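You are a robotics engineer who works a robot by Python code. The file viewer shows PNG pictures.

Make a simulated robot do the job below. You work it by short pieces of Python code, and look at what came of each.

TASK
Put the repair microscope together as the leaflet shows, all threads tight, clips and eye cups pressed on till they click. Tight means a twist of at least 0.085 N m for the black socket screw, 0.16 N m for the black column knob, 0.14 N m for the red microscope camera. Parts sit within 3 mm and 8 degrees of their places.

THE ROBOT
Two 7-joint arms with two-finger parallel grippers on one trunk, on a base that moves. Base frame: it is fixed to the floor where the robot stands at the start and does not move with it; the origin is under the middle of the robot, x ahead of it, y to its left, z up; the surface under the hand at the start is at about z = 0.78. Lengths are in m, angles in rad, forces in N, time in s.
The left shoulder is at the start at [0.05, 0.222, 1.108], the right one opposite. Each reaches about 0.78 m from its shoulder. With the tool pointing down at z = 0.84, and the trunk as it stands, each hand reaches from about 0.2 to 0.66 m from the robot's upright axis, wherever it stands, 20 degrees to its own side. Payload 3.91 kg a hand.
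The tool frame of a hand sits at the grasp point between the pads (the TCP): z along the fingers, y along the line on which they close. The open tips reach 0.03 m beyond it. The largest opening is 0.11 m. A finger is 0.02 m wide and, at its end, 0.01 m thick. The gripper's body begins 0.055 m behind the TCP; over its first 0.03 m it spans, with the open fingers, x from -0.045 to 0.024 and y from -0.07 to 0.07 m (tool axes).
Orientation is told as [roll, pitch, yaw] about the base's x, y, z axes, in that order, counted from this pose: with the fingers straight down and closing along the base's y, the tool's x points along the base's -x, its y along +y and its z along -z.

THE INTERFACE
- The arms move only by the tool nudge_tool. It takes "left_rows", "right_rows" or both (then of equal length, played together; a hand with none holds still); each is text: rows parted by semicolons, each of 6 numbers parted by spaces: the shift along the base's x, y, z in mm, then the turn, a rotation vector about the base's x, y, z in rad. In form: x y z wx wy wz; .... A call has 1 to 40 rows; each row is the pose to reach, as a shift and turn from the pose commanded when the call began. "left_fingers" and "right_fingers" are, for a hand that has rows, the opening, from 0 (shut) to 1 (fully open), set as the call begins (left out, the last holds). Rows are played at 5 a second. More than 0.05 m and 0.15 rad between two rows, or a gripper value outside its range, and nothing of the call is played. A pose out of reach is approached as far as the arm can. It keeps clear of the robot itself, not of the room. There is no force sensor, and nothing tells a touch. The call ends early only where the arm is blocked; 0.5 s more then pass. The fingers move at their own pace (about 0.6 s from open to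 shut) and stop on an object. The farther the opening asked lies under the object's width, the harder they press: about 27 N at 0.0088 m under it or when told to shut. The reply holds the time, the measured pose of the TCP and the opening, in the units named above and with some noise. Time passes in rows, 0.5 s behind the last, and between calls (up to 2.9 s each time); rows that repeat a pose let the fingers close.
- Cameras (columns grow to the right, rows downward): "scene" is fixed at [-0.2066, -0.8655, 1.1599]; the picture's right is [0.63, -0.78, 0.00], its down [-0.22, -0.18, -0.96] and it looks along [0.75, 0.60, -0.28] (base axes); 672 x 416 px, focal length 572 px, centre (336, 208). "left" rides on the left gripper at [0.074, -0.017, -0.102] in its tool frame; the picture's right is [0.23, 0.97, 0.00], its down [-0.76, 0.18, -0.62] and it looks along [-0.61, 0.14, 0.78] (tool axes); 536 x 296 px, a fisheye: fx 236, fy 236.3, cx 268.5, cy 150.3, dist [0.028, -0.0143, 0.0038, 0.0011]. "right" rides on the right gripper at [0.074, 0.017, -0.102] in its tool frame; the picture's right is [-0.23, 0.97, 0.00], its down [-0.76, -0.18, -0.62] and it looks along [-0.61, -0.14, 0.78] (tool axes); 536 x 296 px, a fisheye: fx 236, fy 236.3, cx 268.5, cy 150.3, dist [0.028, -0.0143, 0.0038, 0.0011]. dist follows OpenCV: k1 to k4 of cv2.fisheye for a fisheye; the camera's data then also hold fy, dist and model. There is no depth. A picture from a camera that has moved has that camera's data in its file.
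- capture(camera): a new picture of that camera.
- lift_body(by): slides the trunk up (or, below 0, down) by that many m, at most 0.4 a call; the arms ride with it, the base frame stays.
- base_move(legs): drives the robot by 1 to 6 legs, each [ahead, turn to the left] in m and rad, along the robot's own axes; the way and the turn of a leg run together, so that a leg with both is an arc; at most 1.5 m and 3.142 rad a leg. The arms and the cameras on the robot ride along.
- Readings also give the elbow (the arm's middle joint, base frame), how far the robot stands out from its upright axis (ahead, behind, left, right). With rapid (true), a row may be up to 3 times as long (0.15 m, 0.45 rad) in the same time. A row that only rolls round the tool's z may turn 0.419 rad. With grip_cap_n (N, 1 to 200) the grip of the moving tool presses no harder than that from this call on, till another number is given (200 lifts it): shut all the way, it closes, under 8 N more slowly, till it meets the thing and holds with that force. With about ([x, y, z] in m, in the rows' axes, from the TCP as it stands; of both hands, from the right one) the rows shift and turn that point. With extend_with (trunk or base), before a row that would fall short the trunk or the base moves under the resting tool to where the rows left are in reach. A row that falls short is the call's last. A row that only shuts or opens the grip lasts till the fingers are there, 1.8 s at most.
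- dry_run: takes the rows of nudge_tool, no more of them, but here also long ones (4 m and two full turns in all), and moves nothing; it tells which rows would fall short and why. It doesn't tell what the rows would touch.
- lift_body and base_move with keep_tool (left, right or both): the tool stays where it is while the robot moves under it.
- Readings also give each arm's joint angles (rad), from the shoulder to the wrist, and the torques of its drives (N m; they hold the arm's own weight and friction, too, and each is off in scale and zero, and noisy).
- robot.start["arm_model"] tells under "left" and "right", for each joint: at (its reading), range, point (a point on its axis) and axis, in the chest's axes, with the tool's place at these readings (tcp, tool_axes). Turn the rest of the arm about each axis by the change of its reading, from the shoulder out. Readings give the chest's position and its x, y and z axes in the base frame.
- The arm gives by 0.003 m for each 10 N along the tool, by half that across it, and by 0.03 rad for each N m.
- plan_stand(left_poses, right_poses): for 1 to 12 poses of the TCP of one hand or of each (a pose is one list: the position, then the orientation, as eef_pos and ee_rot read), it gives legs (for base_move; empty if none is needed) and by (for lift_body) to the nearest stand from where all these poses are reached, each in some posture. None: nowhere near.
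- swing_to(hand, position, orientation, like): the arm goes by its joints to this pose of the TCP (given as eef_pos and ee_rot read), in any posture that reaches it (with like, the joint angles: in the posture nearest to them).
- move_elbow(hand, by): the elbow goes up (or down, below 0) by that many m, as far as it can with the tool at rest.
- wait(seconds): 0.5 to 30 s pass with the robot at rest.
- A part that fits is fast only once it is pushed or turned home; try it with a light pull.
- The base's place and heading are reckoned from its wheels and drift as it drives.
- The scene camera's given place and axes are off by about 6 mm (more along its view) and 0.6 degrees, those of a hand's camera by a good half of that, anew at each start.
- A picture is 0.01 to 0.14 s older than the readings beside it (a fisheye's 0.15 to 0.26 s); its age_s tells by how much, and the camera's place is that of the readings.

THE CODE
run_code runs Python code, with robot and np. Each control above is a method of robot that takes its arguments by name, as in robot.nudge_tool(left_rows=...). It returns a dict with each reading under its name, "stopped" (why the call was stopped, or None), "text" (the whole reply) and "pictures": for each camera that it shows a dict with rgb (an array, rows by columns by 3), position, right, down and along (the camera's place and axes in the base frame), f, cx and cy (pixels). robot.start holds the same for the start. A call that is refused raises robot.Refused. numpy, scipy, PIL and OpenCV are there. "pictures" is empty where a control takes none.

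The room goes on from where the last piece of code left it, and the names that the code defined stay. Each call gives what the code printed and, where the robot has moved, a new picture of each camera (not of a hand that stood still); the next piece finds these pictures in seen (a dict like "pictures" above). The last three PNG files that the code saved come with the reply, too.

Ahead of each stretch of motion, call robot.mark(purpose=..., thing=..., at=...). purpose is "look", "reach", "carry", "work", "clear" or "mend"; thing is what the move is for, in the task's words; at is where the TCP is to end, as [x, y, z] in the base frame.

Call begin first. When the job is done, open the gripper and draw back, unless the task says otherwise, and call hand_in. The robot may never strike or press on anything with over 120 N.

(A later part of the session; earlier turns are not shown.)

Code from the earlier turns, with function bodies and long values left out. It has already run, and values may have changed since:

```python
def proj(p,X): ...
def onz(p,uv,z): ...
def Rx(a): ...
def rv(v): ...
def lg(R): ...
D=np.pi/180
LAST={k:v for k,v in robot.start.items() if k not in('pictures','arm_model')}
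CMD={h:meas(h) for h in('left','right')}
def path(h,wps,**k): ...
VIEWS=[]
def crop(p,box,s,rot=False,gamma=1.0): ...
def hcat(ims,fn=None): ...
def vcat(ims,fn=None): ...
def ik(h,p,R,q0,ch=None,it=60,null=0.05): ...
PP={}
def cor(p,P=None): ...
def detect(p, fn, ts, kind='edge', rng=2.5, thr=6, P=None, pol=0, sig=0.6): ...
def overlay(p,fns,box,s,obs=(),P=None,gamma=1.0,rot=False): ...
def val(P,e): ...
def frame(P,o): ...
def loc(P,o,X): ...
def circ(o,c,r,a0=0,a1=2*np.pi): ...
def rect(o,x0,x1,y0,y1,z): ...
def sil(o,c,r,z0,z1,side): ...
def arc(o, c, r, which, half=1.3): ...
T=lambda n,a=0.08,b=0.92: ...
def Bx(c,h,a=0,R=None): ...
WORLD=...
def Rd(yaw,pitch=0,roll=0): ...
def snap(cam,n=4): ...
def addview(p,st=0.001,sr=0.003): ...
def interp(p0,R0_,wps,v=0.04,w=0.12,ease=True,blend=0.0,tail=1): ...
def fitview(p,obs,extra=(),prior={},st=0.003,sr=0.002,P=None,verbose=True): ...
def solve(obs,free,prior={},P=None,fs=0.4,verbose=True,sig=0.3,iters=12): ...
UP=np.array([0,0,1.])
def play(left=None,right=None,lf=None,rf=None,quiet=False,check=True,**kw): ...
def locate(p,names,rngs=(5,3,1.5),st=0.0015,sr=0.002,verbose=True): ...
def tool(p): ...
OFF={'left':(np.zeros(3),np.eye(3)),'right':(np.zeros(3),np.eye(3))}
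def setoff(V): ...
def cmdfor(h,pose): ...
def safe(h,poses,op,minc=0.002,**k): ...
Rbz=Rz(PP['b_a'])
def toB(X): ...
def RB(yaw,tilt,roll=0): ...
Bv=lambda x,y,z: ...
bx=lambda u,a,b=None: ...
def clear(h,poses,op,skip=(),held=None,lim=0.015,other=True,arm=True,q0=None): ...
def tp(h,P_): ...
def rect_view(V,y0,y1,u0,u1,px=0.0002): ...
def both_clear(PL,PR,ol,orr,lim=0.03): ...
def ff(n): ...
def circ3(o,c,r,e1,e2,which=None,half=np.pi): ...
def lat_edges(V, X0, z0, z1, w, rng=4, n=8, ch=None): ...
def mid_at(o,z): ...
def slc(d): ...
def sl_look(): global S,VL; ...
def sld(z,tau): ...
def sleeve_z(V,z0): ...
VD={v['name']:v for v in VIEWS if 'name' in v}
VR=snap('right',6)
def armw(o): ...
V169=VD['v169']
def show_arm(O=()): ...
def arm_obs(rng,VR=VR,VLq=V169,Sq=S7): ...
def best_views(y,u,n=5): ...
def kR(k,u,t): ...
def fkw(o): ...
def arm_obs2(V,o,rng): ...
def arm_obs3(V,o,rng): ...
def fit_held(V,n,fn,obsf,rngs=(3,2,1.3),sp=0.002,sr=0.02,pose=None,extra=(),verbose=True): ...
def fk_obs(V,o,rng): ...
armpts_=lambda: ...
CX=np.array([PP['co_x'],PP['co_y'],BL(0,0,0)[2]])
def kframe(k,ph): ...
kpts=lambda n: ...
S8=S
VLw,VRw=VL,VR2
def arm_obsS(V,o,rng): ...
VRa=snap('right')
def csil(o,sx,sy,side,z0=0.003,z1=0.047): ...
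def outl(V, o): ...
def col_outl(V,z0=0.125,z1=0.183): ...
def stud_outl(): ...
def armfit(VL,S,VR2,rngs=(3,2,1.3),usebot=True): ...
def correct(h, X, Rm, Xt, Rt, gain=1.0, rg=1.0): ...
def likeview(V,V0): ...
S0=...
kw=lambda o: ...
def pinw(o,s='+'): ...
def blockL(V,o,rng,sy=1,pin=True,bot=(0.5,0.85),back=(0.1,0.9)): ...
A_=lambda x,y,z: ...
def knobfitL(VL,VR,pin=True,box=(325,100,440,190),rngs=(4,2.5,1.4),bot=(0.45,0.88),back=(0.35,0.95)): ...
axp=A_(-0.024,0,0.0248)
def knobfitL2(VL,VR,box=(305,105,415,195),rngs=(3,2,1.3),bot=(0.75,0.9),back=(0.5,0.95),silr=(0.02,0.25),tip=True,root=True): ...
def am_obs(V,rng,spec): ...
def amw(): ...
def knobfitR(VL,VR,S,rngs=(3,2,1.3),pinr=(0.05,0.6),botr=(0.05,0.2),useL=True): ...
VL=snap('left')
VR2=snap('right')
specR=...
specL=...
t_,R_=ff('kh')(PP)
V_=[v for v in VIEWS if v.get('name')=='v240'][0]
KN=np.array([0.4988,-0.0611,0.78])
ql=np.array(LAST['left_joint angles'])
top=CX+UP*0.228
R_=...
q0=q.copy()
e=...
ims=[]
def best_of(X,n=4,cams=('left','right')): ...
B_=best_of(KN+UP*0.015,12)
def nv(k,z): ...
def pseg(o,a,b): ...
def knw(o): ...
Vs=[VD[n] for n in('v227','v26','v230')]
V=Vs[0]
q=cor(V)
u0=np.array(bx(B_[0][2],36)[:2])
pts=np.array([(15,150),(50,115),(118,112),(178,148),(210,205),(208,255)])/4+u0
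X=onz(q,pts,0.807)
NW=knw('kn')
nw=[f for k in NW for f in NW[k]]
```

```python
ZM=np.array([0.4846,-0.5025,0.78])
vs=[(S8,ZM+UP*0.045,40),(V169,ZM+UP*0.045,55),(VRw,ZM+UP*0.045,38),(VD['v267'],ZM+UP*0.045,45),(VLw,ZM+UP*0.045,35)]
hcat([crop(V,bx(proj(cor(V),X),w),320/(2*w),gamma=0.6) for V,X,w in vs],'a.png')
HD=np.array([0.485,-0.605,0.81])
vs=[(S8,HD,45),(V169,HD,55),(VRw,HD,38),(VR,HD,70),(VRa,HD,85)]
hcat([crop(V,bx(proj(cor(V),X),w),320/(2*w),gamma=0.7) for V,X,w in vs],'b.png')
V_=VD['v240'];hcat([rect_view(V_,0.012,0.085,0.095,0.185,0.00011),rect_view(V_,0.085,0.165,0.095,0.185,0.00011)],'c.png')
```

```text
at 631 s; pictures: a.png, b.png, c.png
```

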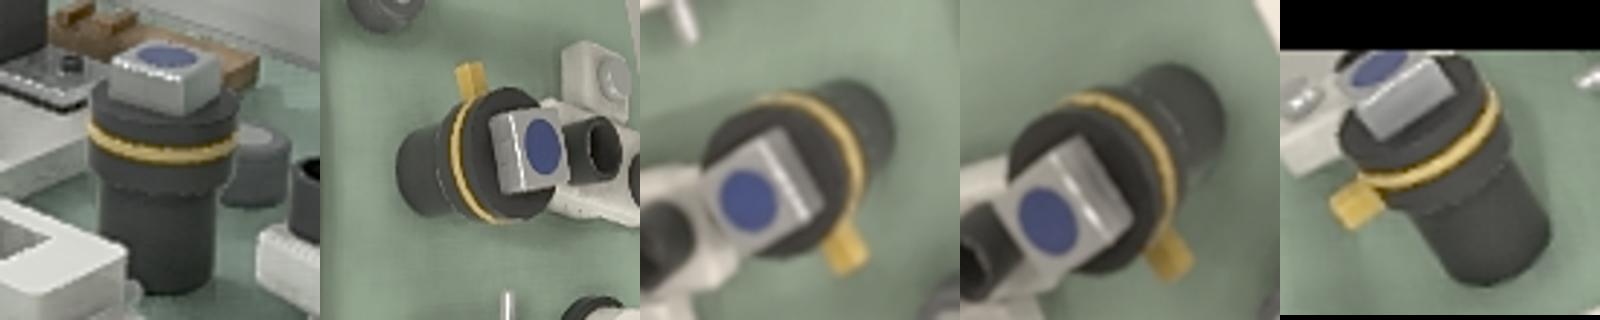

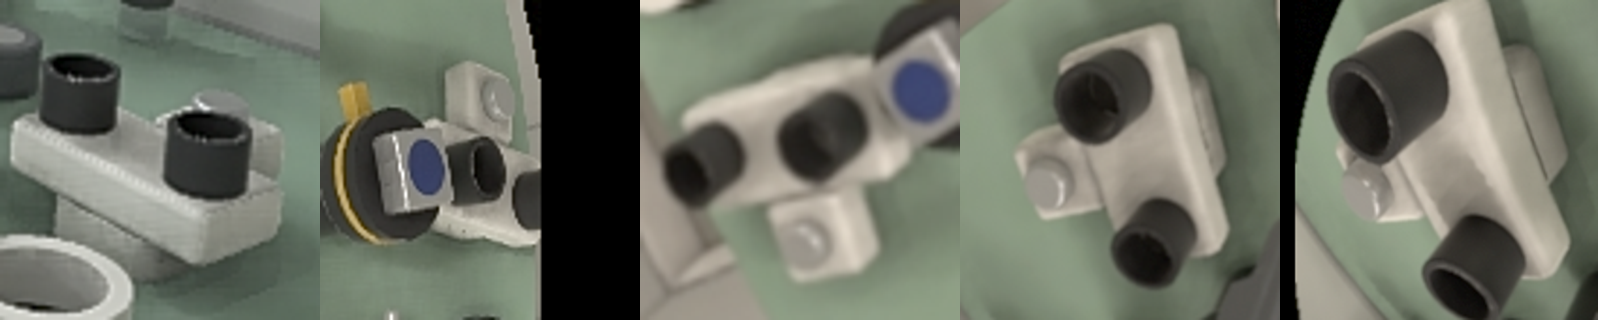

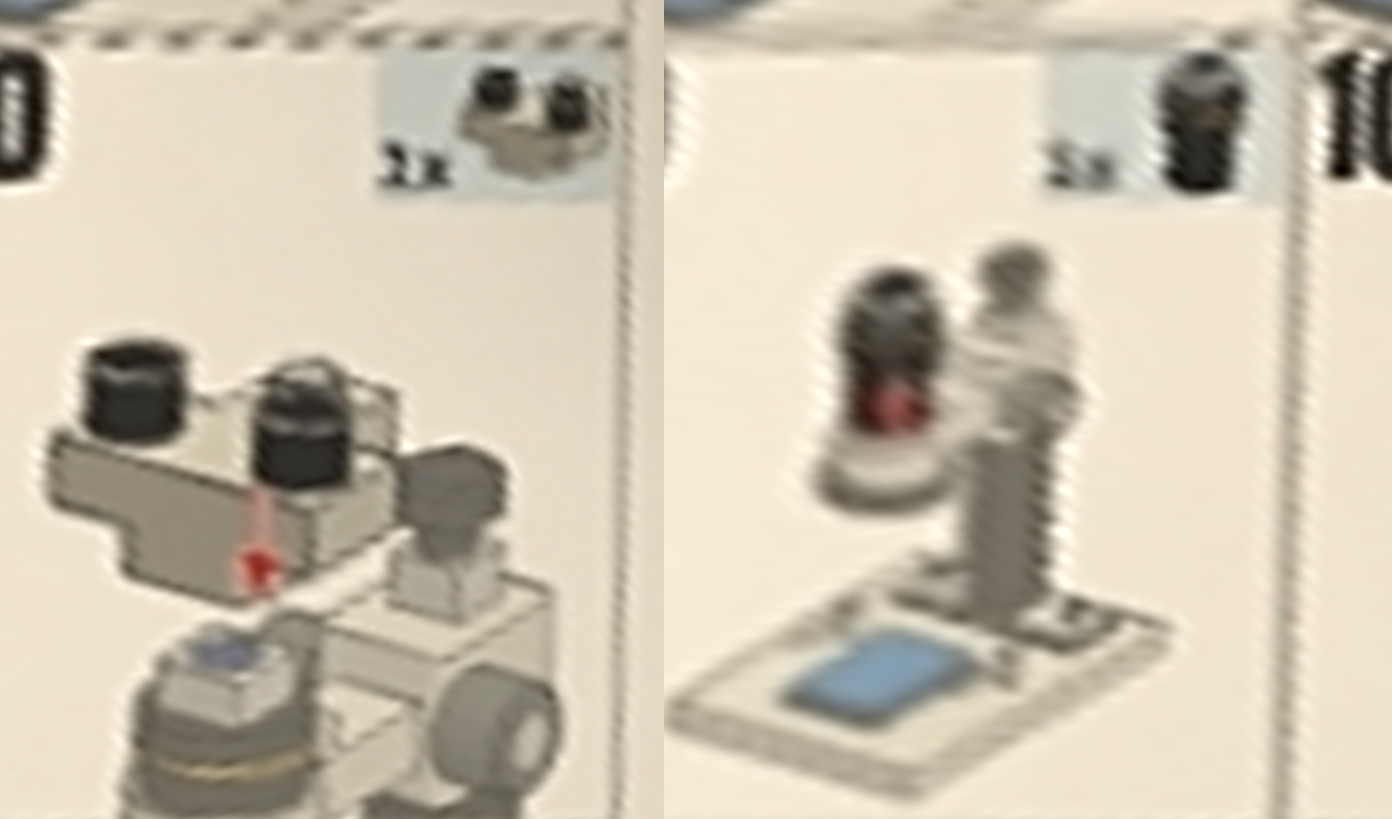

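```python
PP.update(zo_x=0.4846,zo_y=-0.5025,zo_z=0.78,zo_a=0.2,z_r0=0.0215,z_r1=0.027,z_h0=0.045,z_h1=0.073,z_h2=0.085,z_b=0.015,z_t1=0.043,z_tw=0.005,z_tz0=0.045,z_tz1=0.055,z_rl=0.0104,z_hb=0.06,z_rb=0.0275)
def zow(o):
    return dict(barrel=[sil(o,(0,0,0),'z_r0',0.002,0.03,1),sil(o,(0,0,0),'z_r0',0.002,0.03,-1),arc(o,(0,0,0),'z_r0','near',1.4)],
      body=[sil(o,(0,0,0),'z_r1','z_h0','z_h1',1),sil(o,(0,0,0),'z_r1','z_h0','z_h1',-1),arc(o,(0,0,'z_h1'),'z_r1','far',1.4),arc(o,(0,0,'z_h1'),'z_r1','near',1.4),arc(o,(0,0,'z_h0'),'z_r1','near',1.4)],
      boss=rect(o,'-z_b','z_b','-z_b','z_b','z_h2'),boss0=rect(o,'-z_b','z_b','-z_b','z_b','z_h1'),lens=[circ(o,(0,0,'z_h2+0.0005'),'z_rl')],band=[arc(o,(0,0,'z_hb'),'z_rb','near',1.4)],
      tab=rect(o,'z_r1','z_t1','-z_tw','z_tw','z_tz1')+rect(o,'z_r1','z_t1','-z_tw','z_tw','z_tz0'))
V267=VD['v267'];locate(V267,['base','mat','zoom','eye2'],verbose=False)
ZV=[(S8,40),(V169,55),(VRw,38),(V267,45),(VLw,35)]
def showz(O=()):
    ZW=zow('zo');zw=[f for k in ZW for f in ZW[k]]
    ims=[overlay(V,zw,bx(proj(cor(V),ZM+UP*0.045),w),500/(2*w),O,gamma=0.6) for V,w in ZV];vcat([hcat(ims[:3]),hcat(ims[3:])],'a.png')
showz()
```

```text
at 631 s; pictures: a.png
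```

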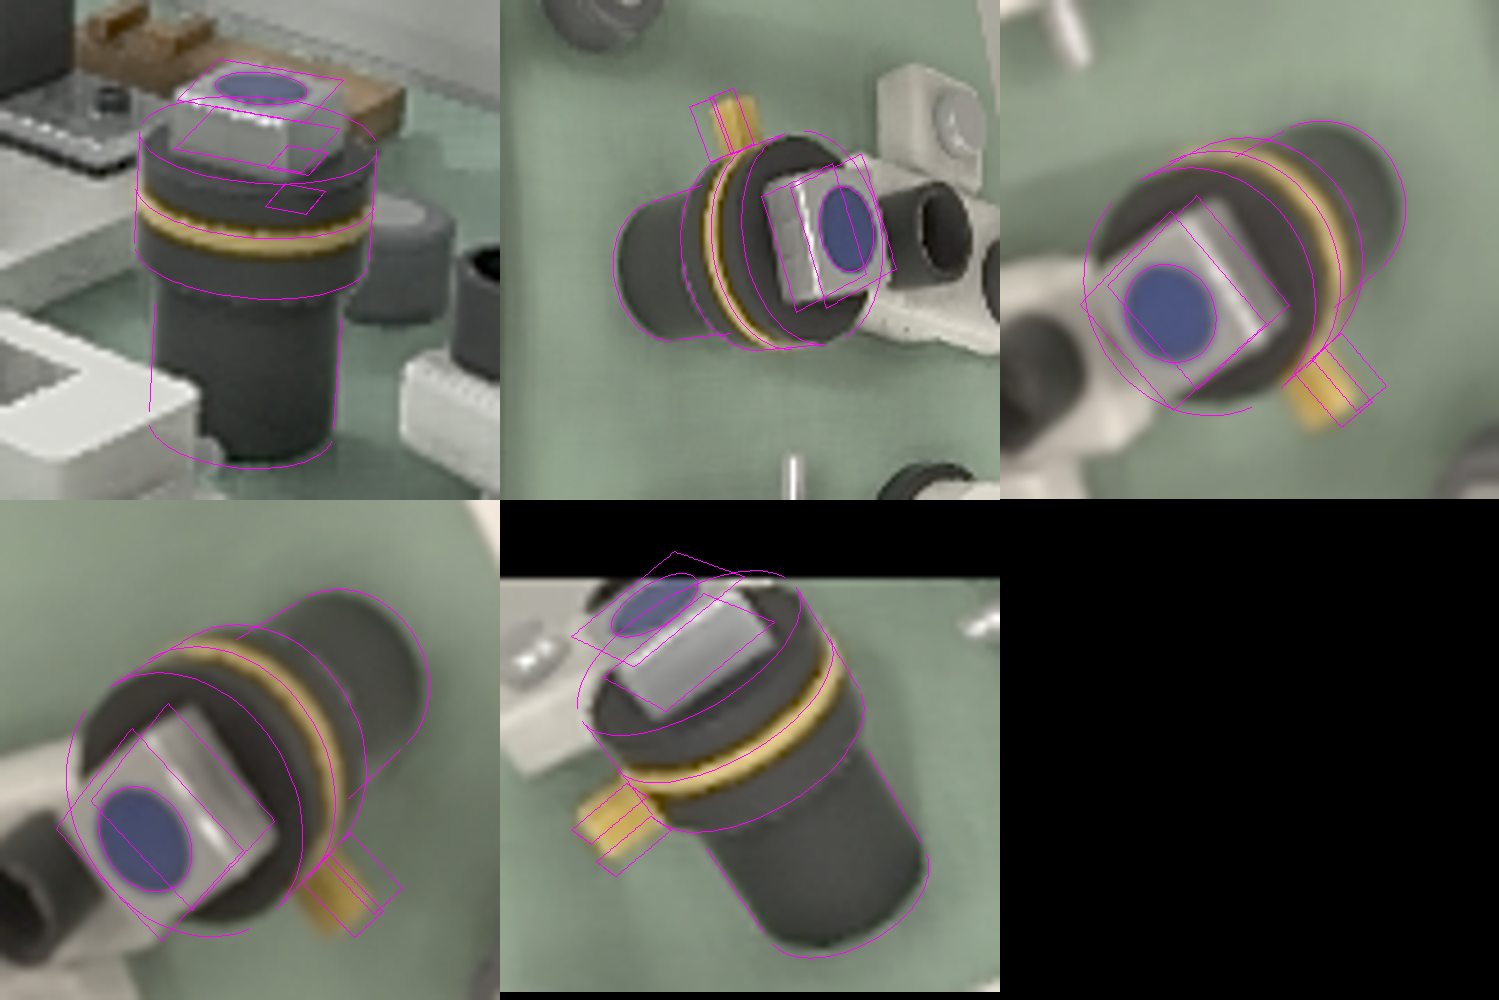

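```python
PP.update(zo_a=0.08,z_h1=0.071,z_r1=0.0265,z_r0=0.021,n_r=0.0175,n_z0=0.014,n_z1=0.024,n_h=0.028)
OFF['left']=(np.array([-0.0005,0.001,0.0005]),np.eye(3));OFF['right']=(np.array([-0.0008,-0.0003,-0.0005]),np.eye(3))
(pl,Rl),(pr_,Rr)=CMD['left'],CMD['right']
l1=pl+Bv(1.5,4.6,0);r1=pr_+Bv(0,-7.5,0);l2=l1+Bv(0,36,0);r2=r1+Bv(0,-36,0)
hovN=cmdfor('left',(KN+UP*0.085,RB(110,0)));hovZ=cmdfor('right',(ZM+UP*0.14,Rd(PP['zo_a'],0,0)))
PL=interp(l2,Rl,[(l2+Bv(-45,60,5),rv(lg(RB(20,0)@Rl.T)*0.45)@Rl),(hovN[0]+Bv(0,-50,40),RB(40,0)),hovN],v=0.035,w=0.14,blend=0.025,tail=2)
PR=interp(r2,Rr,[(r2+Bv(-15,-25,15),rv(lg(hovZ[1]@Rr.T)*0.4)@Rr),(hovZ[0]+UP*0.02,rv(lg(hovZ[1]@Rr.T)*0.9)@Rr),hovZ],v=0.035,w=0.12,blend=0.02,tail=2)
clear('left',tp('left',PL),0.052,other=False,lim=0.03);clear('right',tp('right',PR),0.052,other=False,lim=0.03);print(both_clear(PL,PR,0.052,0.052))
print(clear('left',[(l1,Rl),(l2,Rl)],0.05,other=False) is None,clear('right',[(r1,Rr),(r2,Rr)],0.05,other=False) is None)
```

```text
left 23 rows; near: finger-fkL 21.1@0, finger-knob 26.7@20 | ik err 0.0000 margin 0.37 q_end [ 1.15  0.98 -1.62  2.1  -1.98  1.35 -0.09]
right 19 rows; near: finger-fkR 18.9@0, finger-zoom 22.5@16, body-zoom 26.0@0 | ik err 0.0000 margin 0.45 q_end [ 1.13  1.01 -1.37  2.05  1.29 -1.52  0.83]
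two arms: hands 129@0, Lhand-Rarm 289@15, Rhand-Larm 302@0, arms 335@15
0.12944195186228039
left 2 rows; near: finger-fkL 1.2@0, finger-arm 2.0@0, finger-column 14.1@0 | ik err 0.0000 margin 0.53 q_end [ 0.7   0.74 -1.16  1.73 -0.84  0.43 -2.44]
right 2 rows; near: finger-fkR 1.7@0, finger-arm 3.1@0, finger-column 14.9@0 | ik err 0.0000 margin 0.51 q_end [ 0.23  0.85 -0.47  1.63  2.32 -0.97  0.59]
False False
at 631 s; pictures: none, as the robot has not moved
```

```python
robot.mark(purpose='clear',thing='grey focus knobs',at=list(map(float,l2)))
play(left=[((pl+l1)/2,Rl),(l1,Rl)],right=[((pr_+r1)/2,Rr),(r1,Rr)])
play(left=[(l1,Rl)]*2+interp(l1,Rl,[(l2,Rl)],v=0.018,tail=0),right=[(r1,Rr)]*2+interp(r1,Rr,[(r2,Rr)],v=0.018,tail=0),lf=0.052/0.11,rf=0.052/0.11)
VLr=snap('left');VRr=snap('right')
robot.mark(purpose='reach',thing='black column knob (left hand); zoom body (right hand)',at=list(map(float,hovN[0])))
play(left=PL,right=PR)
VL=snap('left');VR2=snap('right');S=snap('scene')
crop(VL,(0,0,536,296),2.4).save('a.png');crop(VR2,(0,0,536,296),2.4).save('b.png');hcat([crop(VLr,(180,0,380,160),3.5),crop(VRr,(180,0,380,160),3.5)],'c.png')
```

```text
left pos [ 0.5701 -0.2978  0.9455] rpy(deg) [-76.3  31.9  14.9] open 0.0345 err mm [-0.4  3.9  1.4] deg [ 0.33  0.26 -0.18] q [ 0.89  0.69 -1.41  1.73 -0.61  0.27 -2.58]
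right pos [ 0.5507 -0.4159  0.9449] rpy(deg) [ 80.1  33.7 -25.5] open 0.0353 err mm [-0.9 -0.1  0.3] deg [-0.02 -0.02  0.05] q [ 0.39  0.91 -0.75  1.68  2.46 -0.79  0.51]
left pos [ 0.5749 -0.2641  0.945 ] rpy(deg) [-76.3  31.9  14.9] open 0.0515 err mm [-0.9  2.   0.9] deg [ 0.33  0.26 -0.18] q [ 0.85  0.78 -1.36  1.73 -0.56  0.36 -2.64]
right pos [ 0.5462 -0.4517  0.9435] rpy(deg) [ 80.1  33.7 -25.5] open 0.0519 err mm [-0.1 -0.3 -1.1] deg [-0.02 -0.02  0.05] q [ 0.35  0.96 -0.69  1.64  2.52 -0.88  0.46]
v294 left exact [ 0.5762 -0.2644  0.9455] rpy [-76.15  31.83  14.86] err mm [0.41 1.73 1.36] deg [ 0.43  0.25 -0.28] open 0.0515
v295 right exact [ 0.5469 -0.4519  0.9435] rpy [ 80.28  33.62 -25.56] err mm [ 0.64 -0.52 -1.05] deg [ 0.07 -0.2  -0.12] open 0.0519
left pos [ 0.4989 -0.0601  0.866 ] rpy(deg) [  0.6   0.  101.8] open 0.0515 err mm [-0.4  2.   1.5] deg [-0.13  0.62  0.21] q [ 1.56  0.91 -2.12  2.09 -1.86  1.1   0.  ]
right pos [ 0.4844 -0.5004  0.9206] rpy(deg) [0.2 0.  4.6] open 0.0519 err mm [-1.   1.8  0.1] deg [0.17 0.01 0.  ] q [ 0.98  0.99 -1.2   2.04  1.24 -1.59  0.8 ]
v296 left exact [ 0.4984 -0.0604  0.8652] rpy [  0.48  -0.04 101.77] err mm [-0.89  1.73  0.69] deg [-0.06  0.48  0.23] open 0.0515
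v297 right exact [ 0.4841 -0.5019  0.9208] rpy [ 0.28 -0.04  4.56] err mm [-1.34  0.3   0.27] deg [ 0.28 -0.01 -0.02] open 0.0519
at 638 s; pictures: scene, right, left, a.png, b.png, c.png
```

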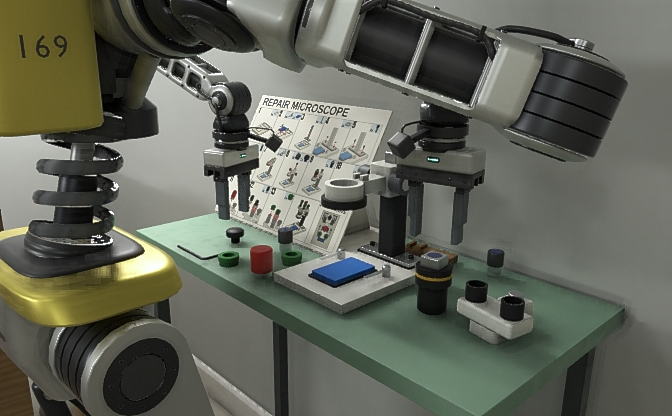

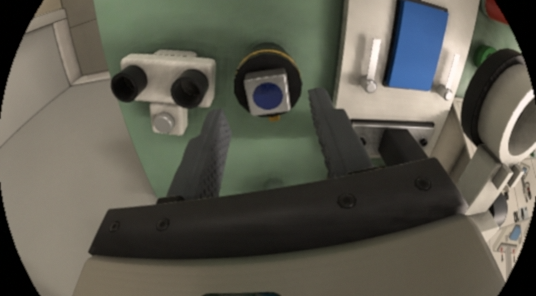

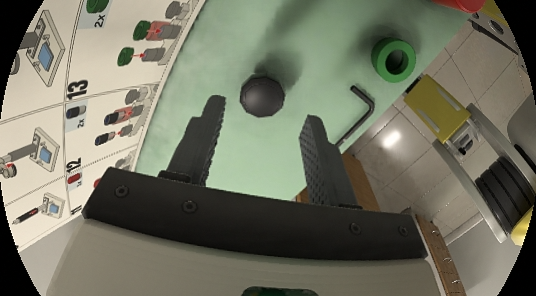

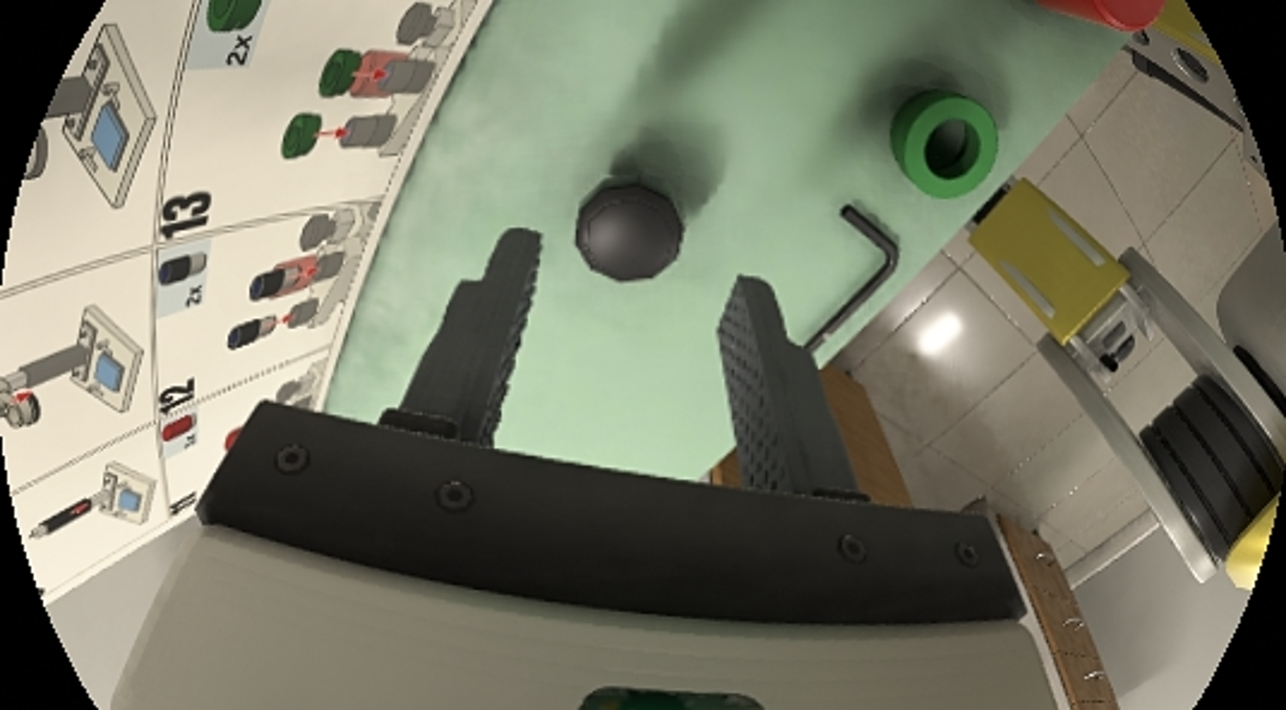

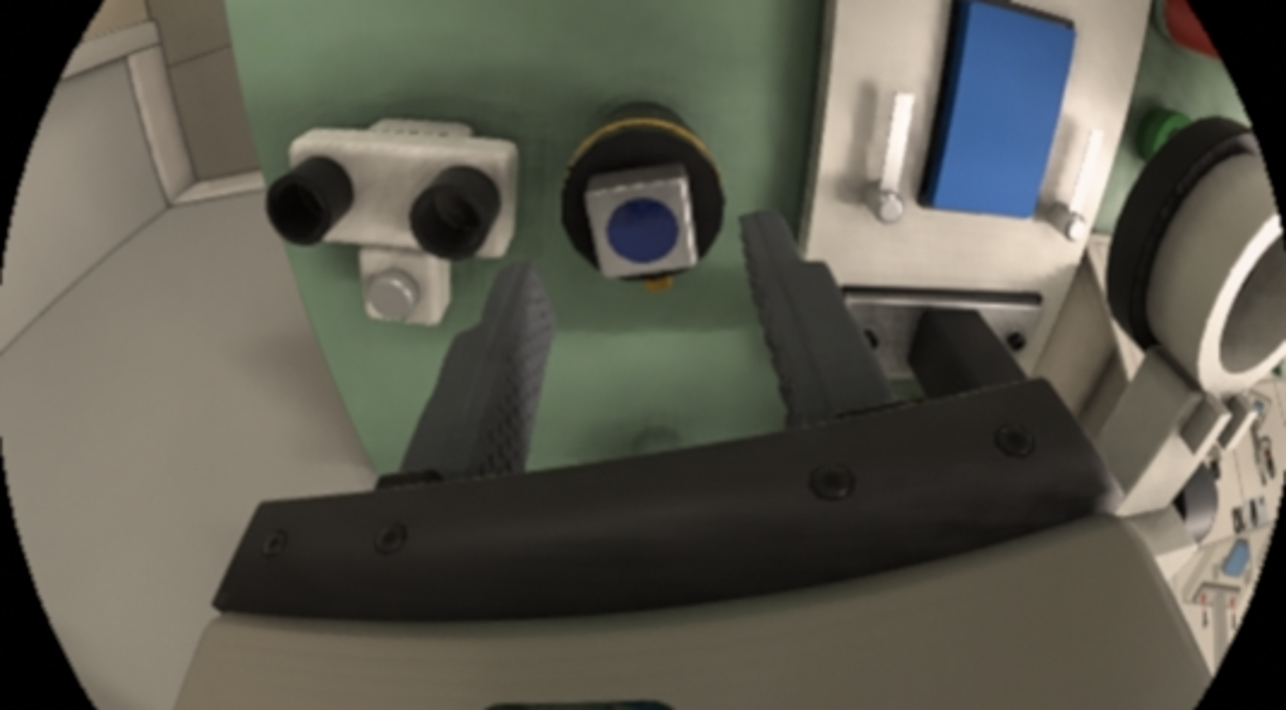

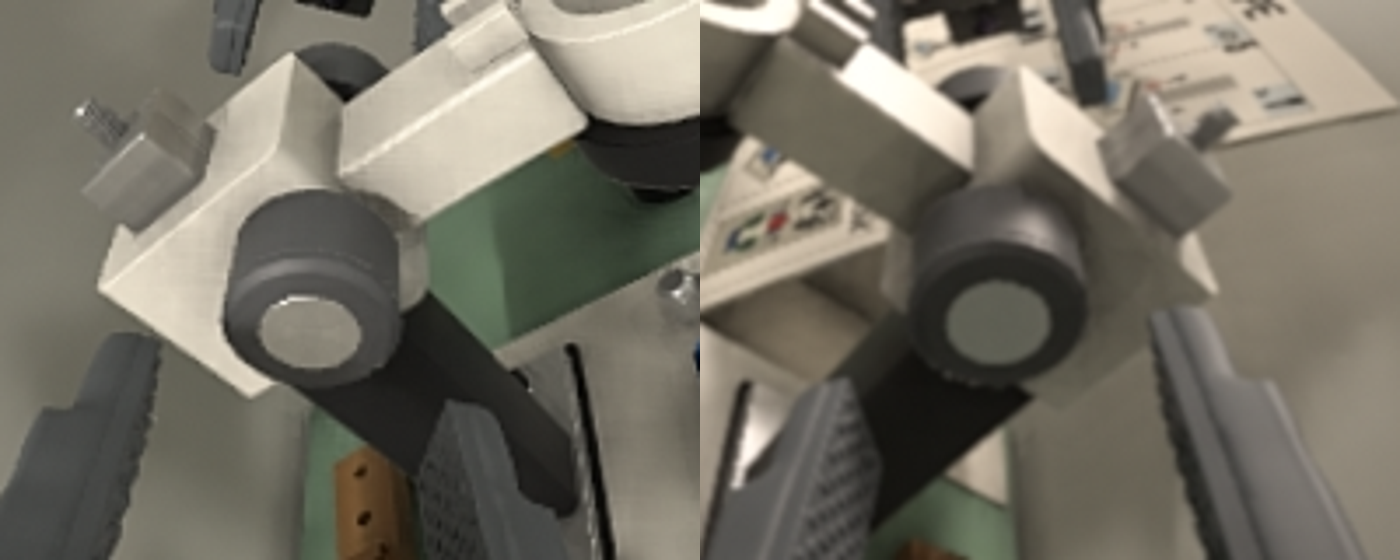

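```python
VLn,VRz,Sn=VL,VR2,S;likeview(Sn,S0)
def fk_seat(V,sg,spec):
    for k in addview(V,0.002,0.003):PP.setdefault(k,0.)
    for rng in(4,2.5,1.3):O=am_obs(V,rng,spec);fitview(V,O,st=0.002,sr=0.003,verbose=False)
    PP['fy']=0.024;o=lambda P:(A_(-0.024,sg*P['fy'],0.0248),Rbz@Rx(-sg*np.pi/2))
    for rng in(3,1.5):O=fk_obs(V,o,rng)[:2];solve(O,['fy'],verbose=rng<2)
fk_seat(VLr,1,specL);fk_seat(VRr,-1,specR)
locate(VLn,['cup1','red']);locate(VRz,['base','mat','zoom'])
X=onz(cor(VLn),np.array([(627,282),(659,273),(679,252),(683,227),(596,272),(578,249),(577,224)])/2.4,0.804);print(np.round((X-KN)*1000,1),np.round(np.degrees(np.arctan2((X-KN)[:,1],(X-KN)[:,0]))%36,1))
a=np.arctan2((X-KN)[:,1],(X-KN)[:,0]);PP['kn_a']=float(np.angle(np.exp(10j*a).mean())/10);print(PP['kn_a']/D)
NW=knw('kn');nw=[f for k in NW for f in NW[k]]
hcat([crop(VLn,bx(proj(cor(VLn),KN+UP*0.02),30),8,gamma=0.6),overlay(VLn,nw,bx(proj(cor(VLn),KN+UP*0.02),30),8,gamma=0.6)]+[overlay(V,nw,bx(proj(cor(V),KN+UP*0.017),36),6.6,gamma=0.6) for V in Vs[1:2]],'b.png')
ZV=[(S8,40),(V169,55),(VRw,38),(V267,45),(VLw,35),(VRz,50)];showz()
```

```text
n 36 mad px 0.42 fy=25.1(0.1)
n 31 mad px 0.25 fy=24.6(0.1)
n 29 mad px 0.25 v296_tx=-1.1(0.6) v296_rx=1.7(1.8) v296_ty=-0.6(0.4) v296_ry=0.7(1.9) v296_tz=-1.0(0.7) v296_rz=2.1(1.8)
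n 82 mad px 0.18 v297_tx=0.5(0.2) v297_rx=3.0(1.2) v297_ty=-1.4(0.3) v297_ry=-0.0(1.2) v297_tz=-1.5(0.3) v297_rz=3.9(0.9)
[[ -6.9  17.2  24. ]
 [-15.1   9.5  24. ]
 [-17.5  -0.4  24. ]
 [-14.5  -9.   24. ]
 [  4.1  18.1  24. ]
 [ 12.8  12.5  24. ]
 [ 16.5   4.3  24. ]] [ 3.7  3.7  1.3 31.8  5.1  8.3 14.6]
4.344457691970636
at 638 s; pictures: b.png, a.png
```

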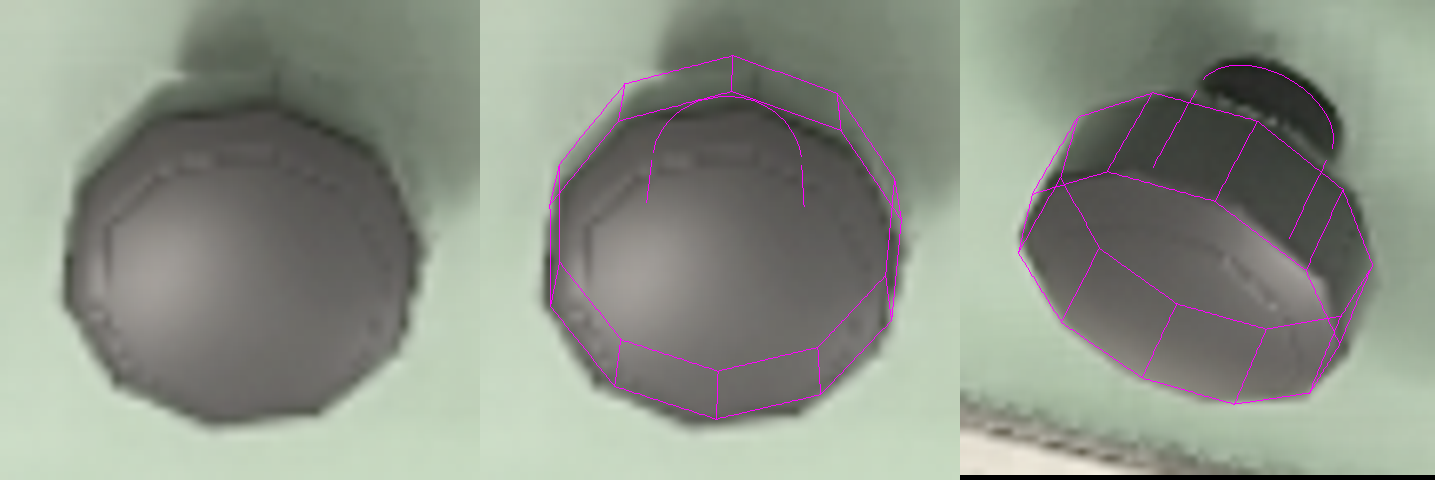

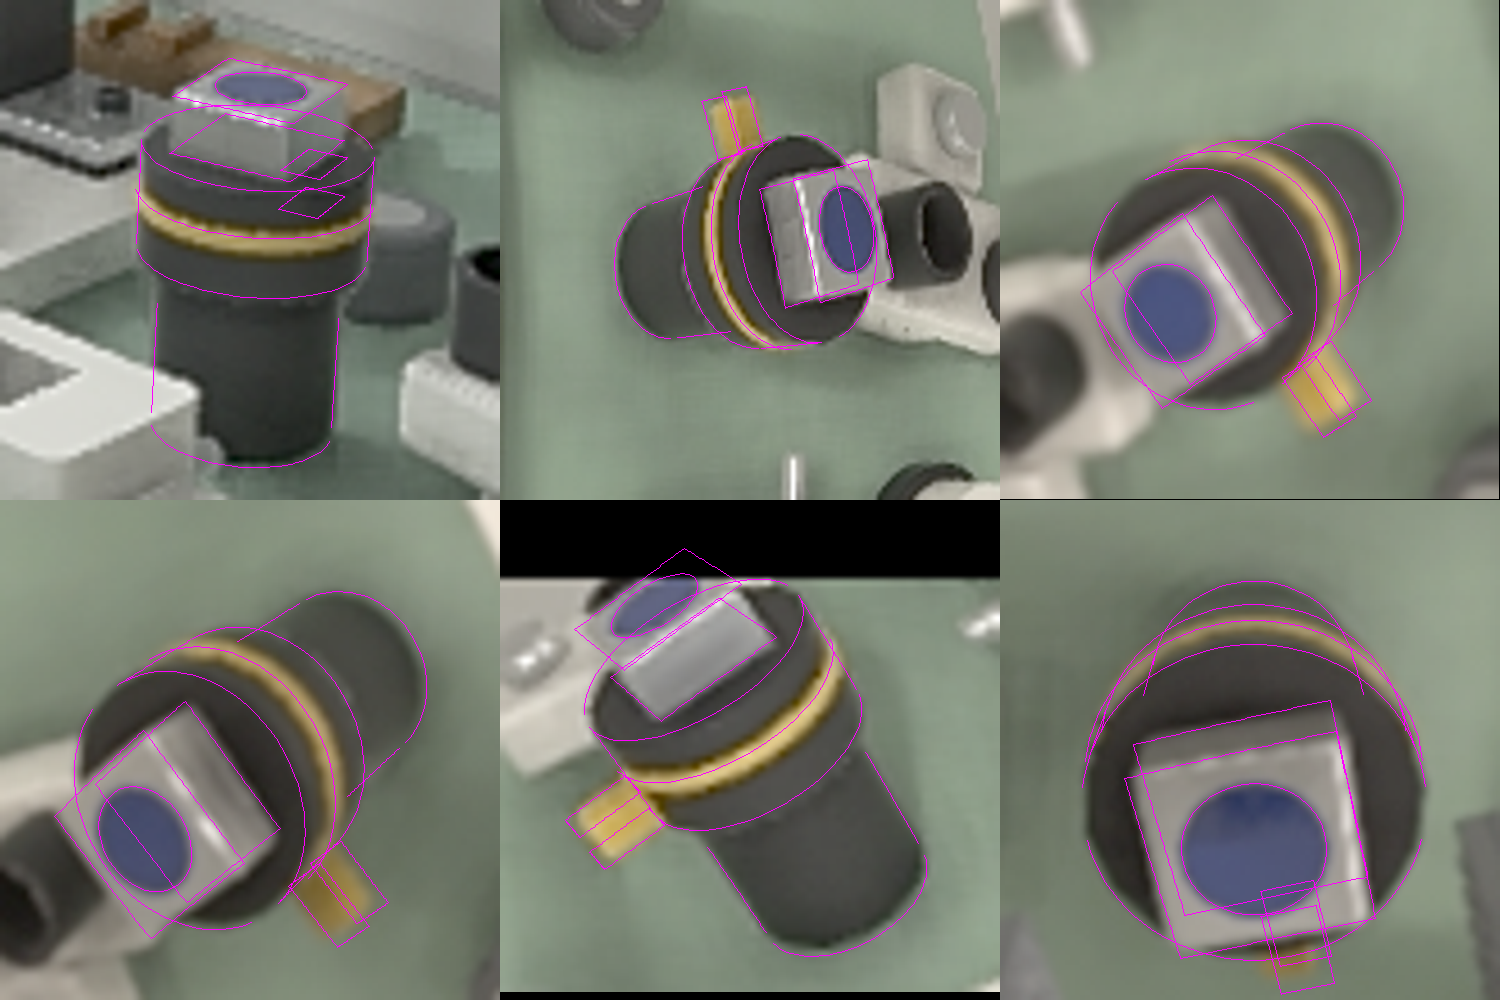

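```python
def facing(V,o,k,z='n_z1'):
    t,R=frame(PP,o) if isinstance(o,str) else o(PP);a=(k+0.5)*np.pi/5;n=R@[np.cos(a),np.sin(a),0];d=cor(V)['position']-(t+R@(nv(k,z)(PP)+nv(k+1,z)(PP))/2);return n@d/np.linalg.norm(d)
def kn_obs(V,o,rng,stem=True,skip=lambda k:False):
    NW=knw(o);O=[]
    for k in range(10):
        if skip(k):continue
        f=facing(V,o,k)
        if f>0.08:O+=[detect(V,NW['top'][k],T(4,0.2,0.8),'edge',rng,1.5),detect(V,NW['bot'][k],T(4,0.2,0.8),'edge',rng,2)]
        elif f<0 and V.get('steep',True):O.append(detect(V,NW['top'][k],T(4,0.2,0.8),'edge',rng,3))
    if stem:O+=[detect(V,NW['stem'][2],T(8),'edge',rng,3)]
    return O
PP['kn_a']=-0.04;V26=VD['v26'];V227=VD['v227'];V230=VD['v230']
for k in addview(V227,0.002,0.002):PP.setdefault(k,0.)
V26['steep']=False;V227['steep']=False;V26_=V26
pr={}
for V in(V26,V227,V230):
    for a in'xyz':pr[V['name']+'_t'+a]=(PP[V['name']+'_t'+a],0.001)
sv={k:PP[k] for k in pr}
for rng in(3,2,1.2,1.2):
    O=kn_obs(VLn,'kn',rng,stem=False)+kn_obs(V26,'kn',rng)+kn_obs(V227,'kn',rng)+kn_obs(V230,'kn',rng,stem=False)+[detect(S8,f,T(4),'edge',min(rng,1.5),3) for f in knw('kn')['stem']]+[detect(S8,knw('kn')['bot'][k],T(3,.2,.8),'edge',min(rng,1.5),3) for k in range(10) if facing(S8,'kn',k)>0.3]
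    solve(O,['kn_x','kn_y','kn_a','n_r','n_z0','n_z1','n_rs']+list(pr),pr,verbose=['kn','n_'] if rng<1.5 else False)
hcat([overlay(VLn,nw,bx(proj(cor(VLn),KN+UP*0.02),30),7,O,gamma=0.6)]+[overlay(V,nw,bx(proj(cor(V),KN+UP*0.017),35),6,O,gamma=0.6) for V in(V26,V227)]+[overlay(S8,nw,bx(proj(cor(S8),KN+UP*0.015),16),13,O,gamma=0.6)],'b.png')
PP.update(sv)
def zo_obs(V,o,rng,barrel=True,tab=False,far=True):
    ZW=zow(o);O=[detect(V,ZW['lens'][0],T(16,0,0.94),'edge',rng,3)];q=cor(V);t,R=frame(PP,o) if isinstance(o,str) else o(PP);c=R.T@(q['position']-t)
    for i,n in enumerate(((0,-1),(1,0),(0,1),(-1,0))):
        if c[0]*n[0]+c[1]*n[1]>PP['z_b']+0.004:O.append(detect(V,ZW['boss0'][i],T(7,0.15,0.85),'edge',rng,3))
        elif far:O.append(detect(V,ZW['boss'][i],T(7,0.15,0.85),'edge',rng,5))
    if barrel:O+=[detect(V,f,T(8),'edge',rng,3) for f in ZW['barrel']]
    O+=[detect(V,f,T(5),'edge',rng,3) for f in ZW['body'][:2]]+[detect(V,ZW['body'][2],T(12),'edge',rng,3)]
    return O
for rng in(2.5,1.6,1.1):
    O=sum([zo_obs(V,'zo',rng) for V in(S8,V169,V267,VLw)],[])+zo_obs(VRz,'zo',rng,barrel=False)+[detect(VRz,arc('zo',(0,0,0),'z_r0','near',0.7),T(8),'edge',rng,3)]
    O+=[detect(V,arc('zo',(0,0,'z_h0'),'z_r1','near',1.3),T(10),'edge',rng,1.5) for V in(S8,VLw)]
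    solve(O,['zo_x','zo_y','zo_a','z_r0','z_r1','z_h0','z_h1','z_h2','z_b','z_rl'],verbose=rng<1.2)
showz(O)
```

```text
n 187 mad px 0.25 kn_x=498.7(0.1) kn_y=-60.6(0.1) kn_a=-45.2(10.0) n_r=17.8(0.0) n_z0=14.8(0.1) n_z1=24.9(0.1) n_rs=8.5(0.1)
n 191 mad px 0.24 kn_x=498.7(0.1) kn_y=-60.6(0.1) kn_a=-45.4(10.0) n_r=17.8(0.0) n_z0=14.8(0.1) n_z1=24.9(0.1) n_rs=8.5(0.1)
n 393 mad px 0.33 zo_x=484.5(0.0) zo_y=-502.6(0.0) zo_a=4.5(5.7) z_r0=21.1(0.1) z_r1=25.8(0.1) z_h0=42.5(0.2) z_h1=70.8(0.1) z_h2=85.1(0.1) z_b=14.9(0.0) z_rl=10.7(0.0)
at 638 s; pictures: b.png, a.png
```

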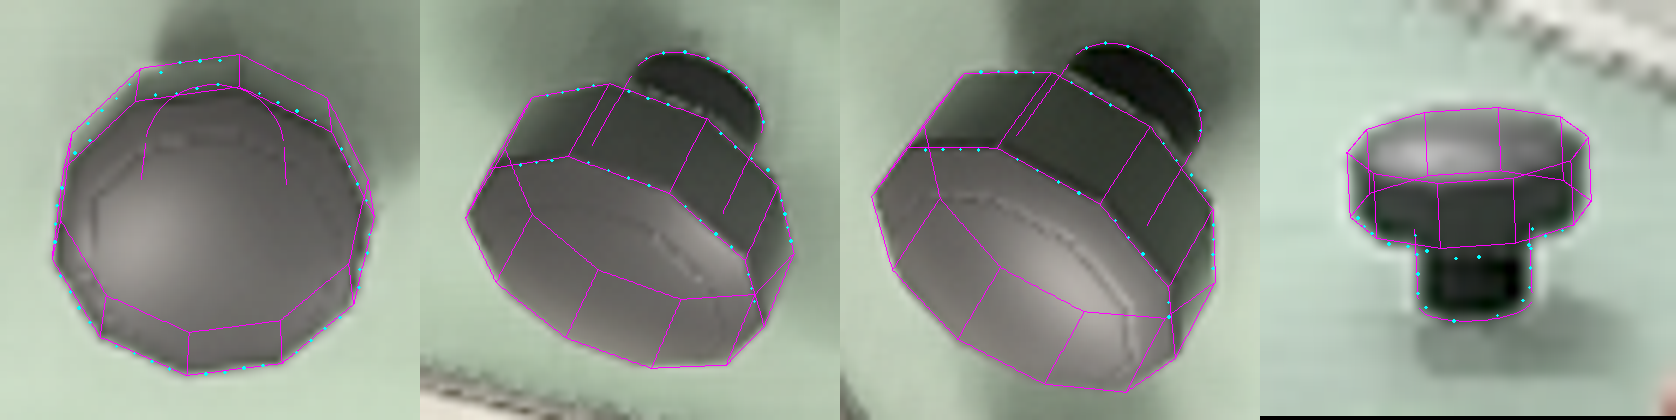

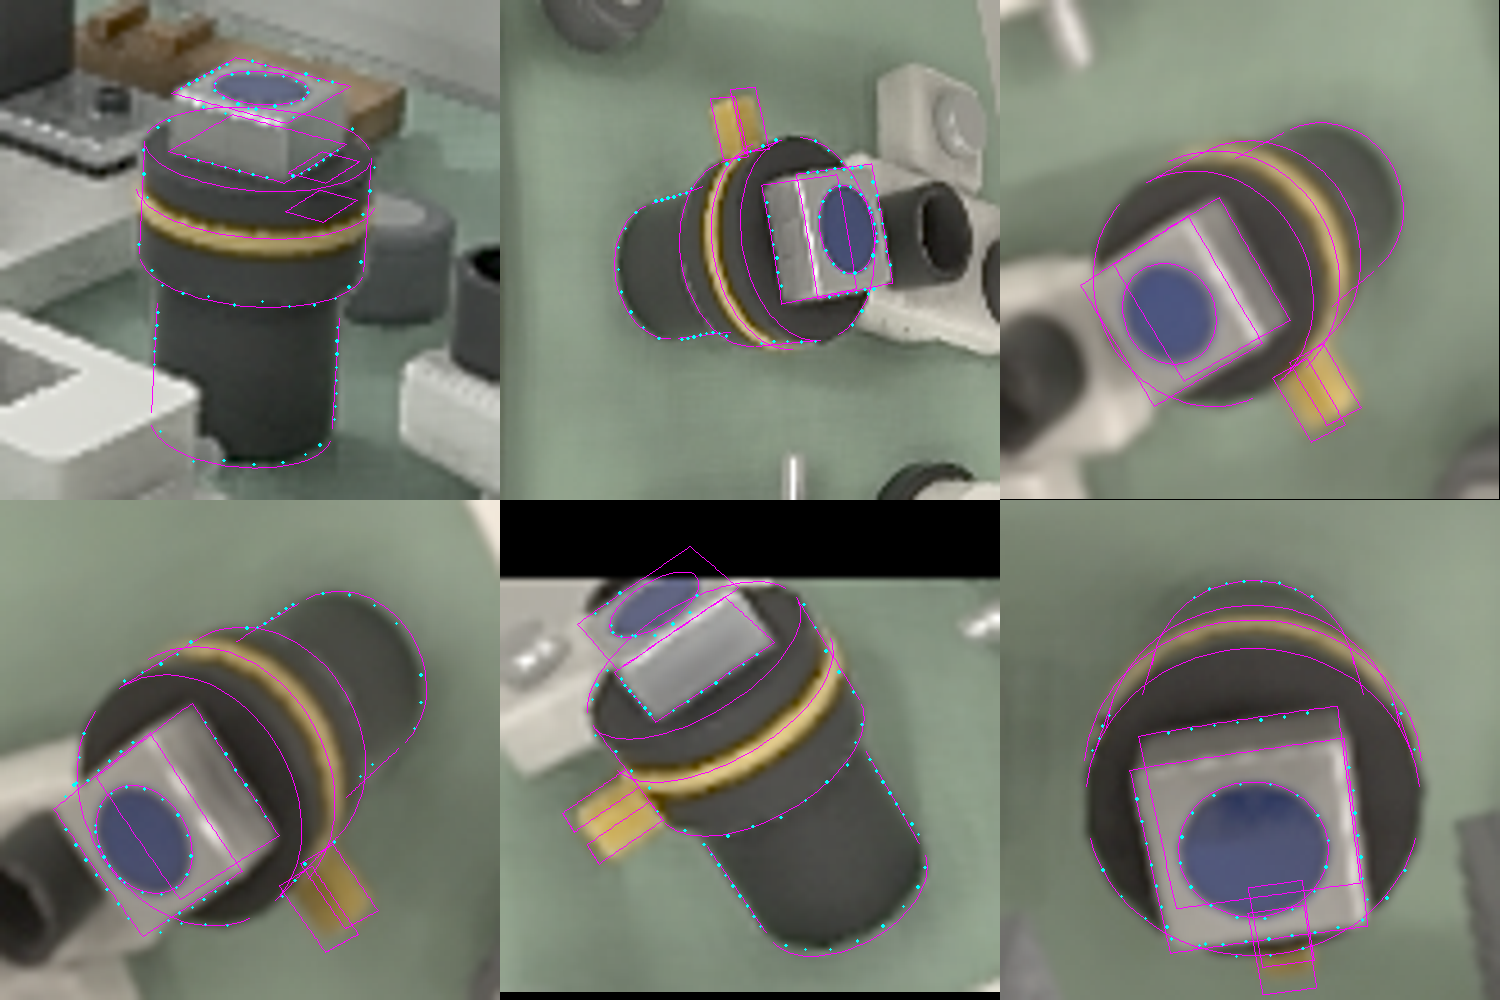

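```python
setoff(VLn);setoff(VRz);print(OFF['left'][0]*1000,OFF['right'][0]*1000)
KN=loc(PP,'kn',[0,0,0]);ZM=loc(PP,'zo',[0,0,0]);yk=PP['kn_a']+(18+180-90)*D;print(yk/D)
pkN=cmdfor('left',(KN+UP*0.0415,Rd(yk,0,0)));pkZ=cmdfor('right',(ZM+UP*0.1025,Rd(PP['zo_a'],0,0)))
PL=path('left',[(pkN[0]+UP*0.022,pkN[1]),pkN],v=0.018,blend=0.006,tail=1);PR=path('right',[(pkZ[0]+UP*0.018,pkZ[1]),pkZ],v=0.016,blend=0.006,tail=1)
safe('left',tp('left',PL),0.0515,skip=('knob',),other=False);safe('right',tp('right',PR),0.052,skip=('zoom',),other=False)
robot.mark(purpose='reach',thing='black column knob (left hand); zoom body (right hand)',at=list(map(float,pkN[0])))
play(left=PL,right=PR)
VL=snap('left');VR2=snap('right');likeview(VL,VLn);likeview(VR2,VRz)
for rng in(4,2.5,1.3):
    O=kn_obs(VL,'kn',rng,stem=False);fitview(VL,O,st=0.002,sr=0.002,verbose=rng<1.5)
    O2=zo_obs(VR2,'zo',rng,barrel=False);fitview(VR2,O2,st=0.002,sr=0.002,verbose=rng<1.5)
for V,X in((VL,KN),(VR2,ZM)):t_,R_=tool(V);print((X-t_)@R_*1000)
ZW=zow('zo');hcat([overlay(VL,nw,(205,60,325,180),6,O,gamma=0.7),overlay(VR2,[f for k in ZW for f in ZW[k]],(190,30,350,190),4.5,O2,gamma=0.7)],'a.png')
```

```text
[-2.2341  1.2052 -0.1464] [-0.8066 -0.5361 -1.2732]
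105.40070484470604
left 6 rows; near: finger-table 12.0@4 | ik err 0.0000 margin 0.43 q_end [ 1.13  0.94 -1.75  2.   -2.06  1.22 -0.01]
right 6 rows; near:  | ik err 0.0000 margin 0.46 q_end [ 1.05  0.99 -1.4   1.99  1.2  -1.44  0.89]
left pos [ 0.5024 -0.0605  0.823 ] rpy(deg) [ -0.1   0.2 105.4] open 0.0515 err mm [1.5 1.3 1.4] deg [-0.12  0.42  0.31] q [ 1.48  0.86 -2.16  2.   -1.95  1.01  0.09]
right pos [ 0.4853 -0.5007  0.8838] rpy(deg) [-0.3  0.2  0.2] open 0.0519 err mm [-0.   1.4  0. ] deg [0.11 0.21 0.17] q [ 0.92  0.96 -1.24  2.    1.16 -1.53  0.86]
v299 left exact [ 0.5017 -0.0615  0.8222] rpy [ -0.08   0.12 105.25] err mm [0.74 0.32 0.58] deg [-0.06  0.41  0.2 ] open 0.0515
v300 right exact [ 0.4837 -0.5025  0.8828] rpy [-0.45  0.1   0.37] err mm [-1.6  -0.42 -0.96] deg [0.   0.08 0.32] open 0.0519
n 49 mad px 0.39 v299_tx=-1.7(0.3) v299_rx=1.2(1.9) v299_ty=-0.3(0.3) v299_ry=0.5(2.0) v299_tz=3.0(0.3) v299_rz=0.3(2.0)
n 60 mad px 0.25 v300_tx=0.2(0.3) v300_rx=0.9(1.7) v300_ty=-0.7(0.3) v300_ry=-0.2(1.8) v300_tz=1.2(0.3) v300_rz=0.1(1.9)
[-1.3729  0.9103 45.289 ]
[ -0.7697   1.225  103.9966]
at 639 s; pictures: scene, right, left, a.png
```

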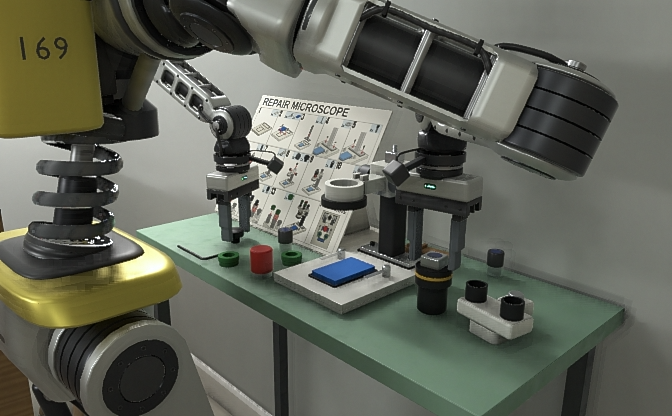

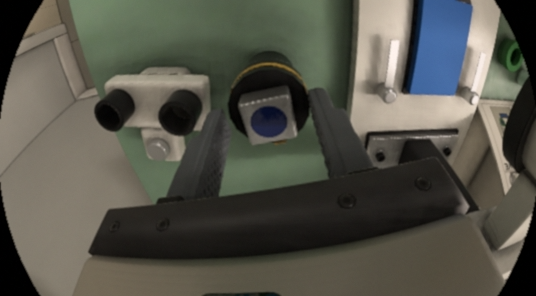

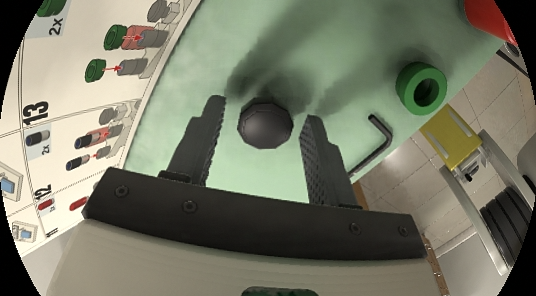

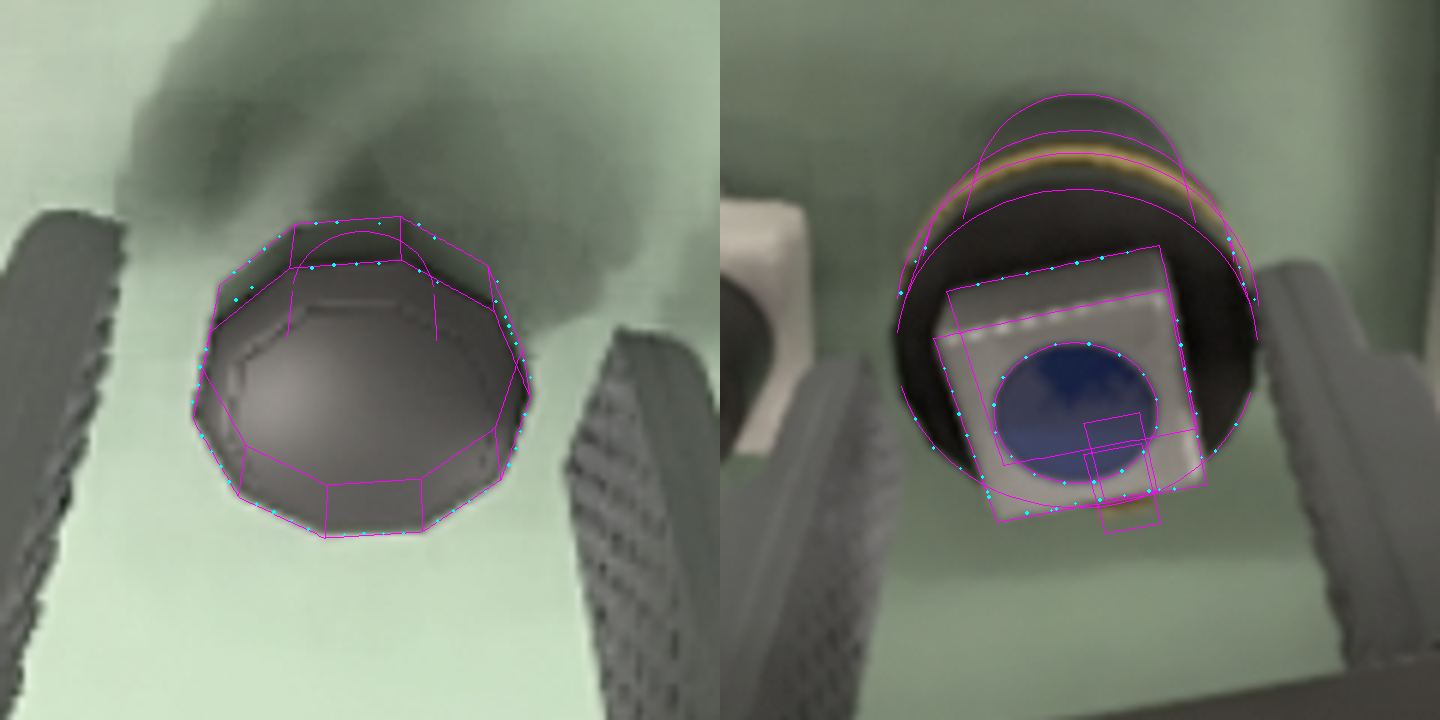

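```python
S=snap('scene');likeview(S,S0)
likeview(VL,VLn);n=VL['name'];pr={n+'_t'+a:(PP[n+'_t'+a],0.002 if a!='z' else 0.0002) for a in'xyz'};r0=PP['n_r']
for rng in(4,2.5,1.3):O=kn_obs(VL,'kn',rng,stem=False);solve(O,list(pr)+['n_r'],pr,verbose=rng<1.5)
t_,R_=tool(VL);print((KN-t_)@R_*1000)
fw=[np.array([t_+R_@[x,y,0.0295] for x,y in((0.01,s*0.026),(-0.01,s*0.026),(-0.01,s*0.036),(0.01,s*0.036),(0.01,s*0.026))]) for s in(1,-1)]
hcat([crop(S,(205,205,265,255),12,gamma=0.8),overlay(S,fw+nw,(205,205,265,255),12,gamma=0.8)],'a.png');nr2=PP['n_r'];PP['n_r']=r0
```

```text
n 48 mad px 0.33 v299_tx=-2.7(0.1) v299_ty=1.9(0.1) v299_tz=-1.0(0.2) n_r=17.2(0.0)
[ 1.0337  0.3919 41.412 ]
at 639 s; pictures: a.png
```

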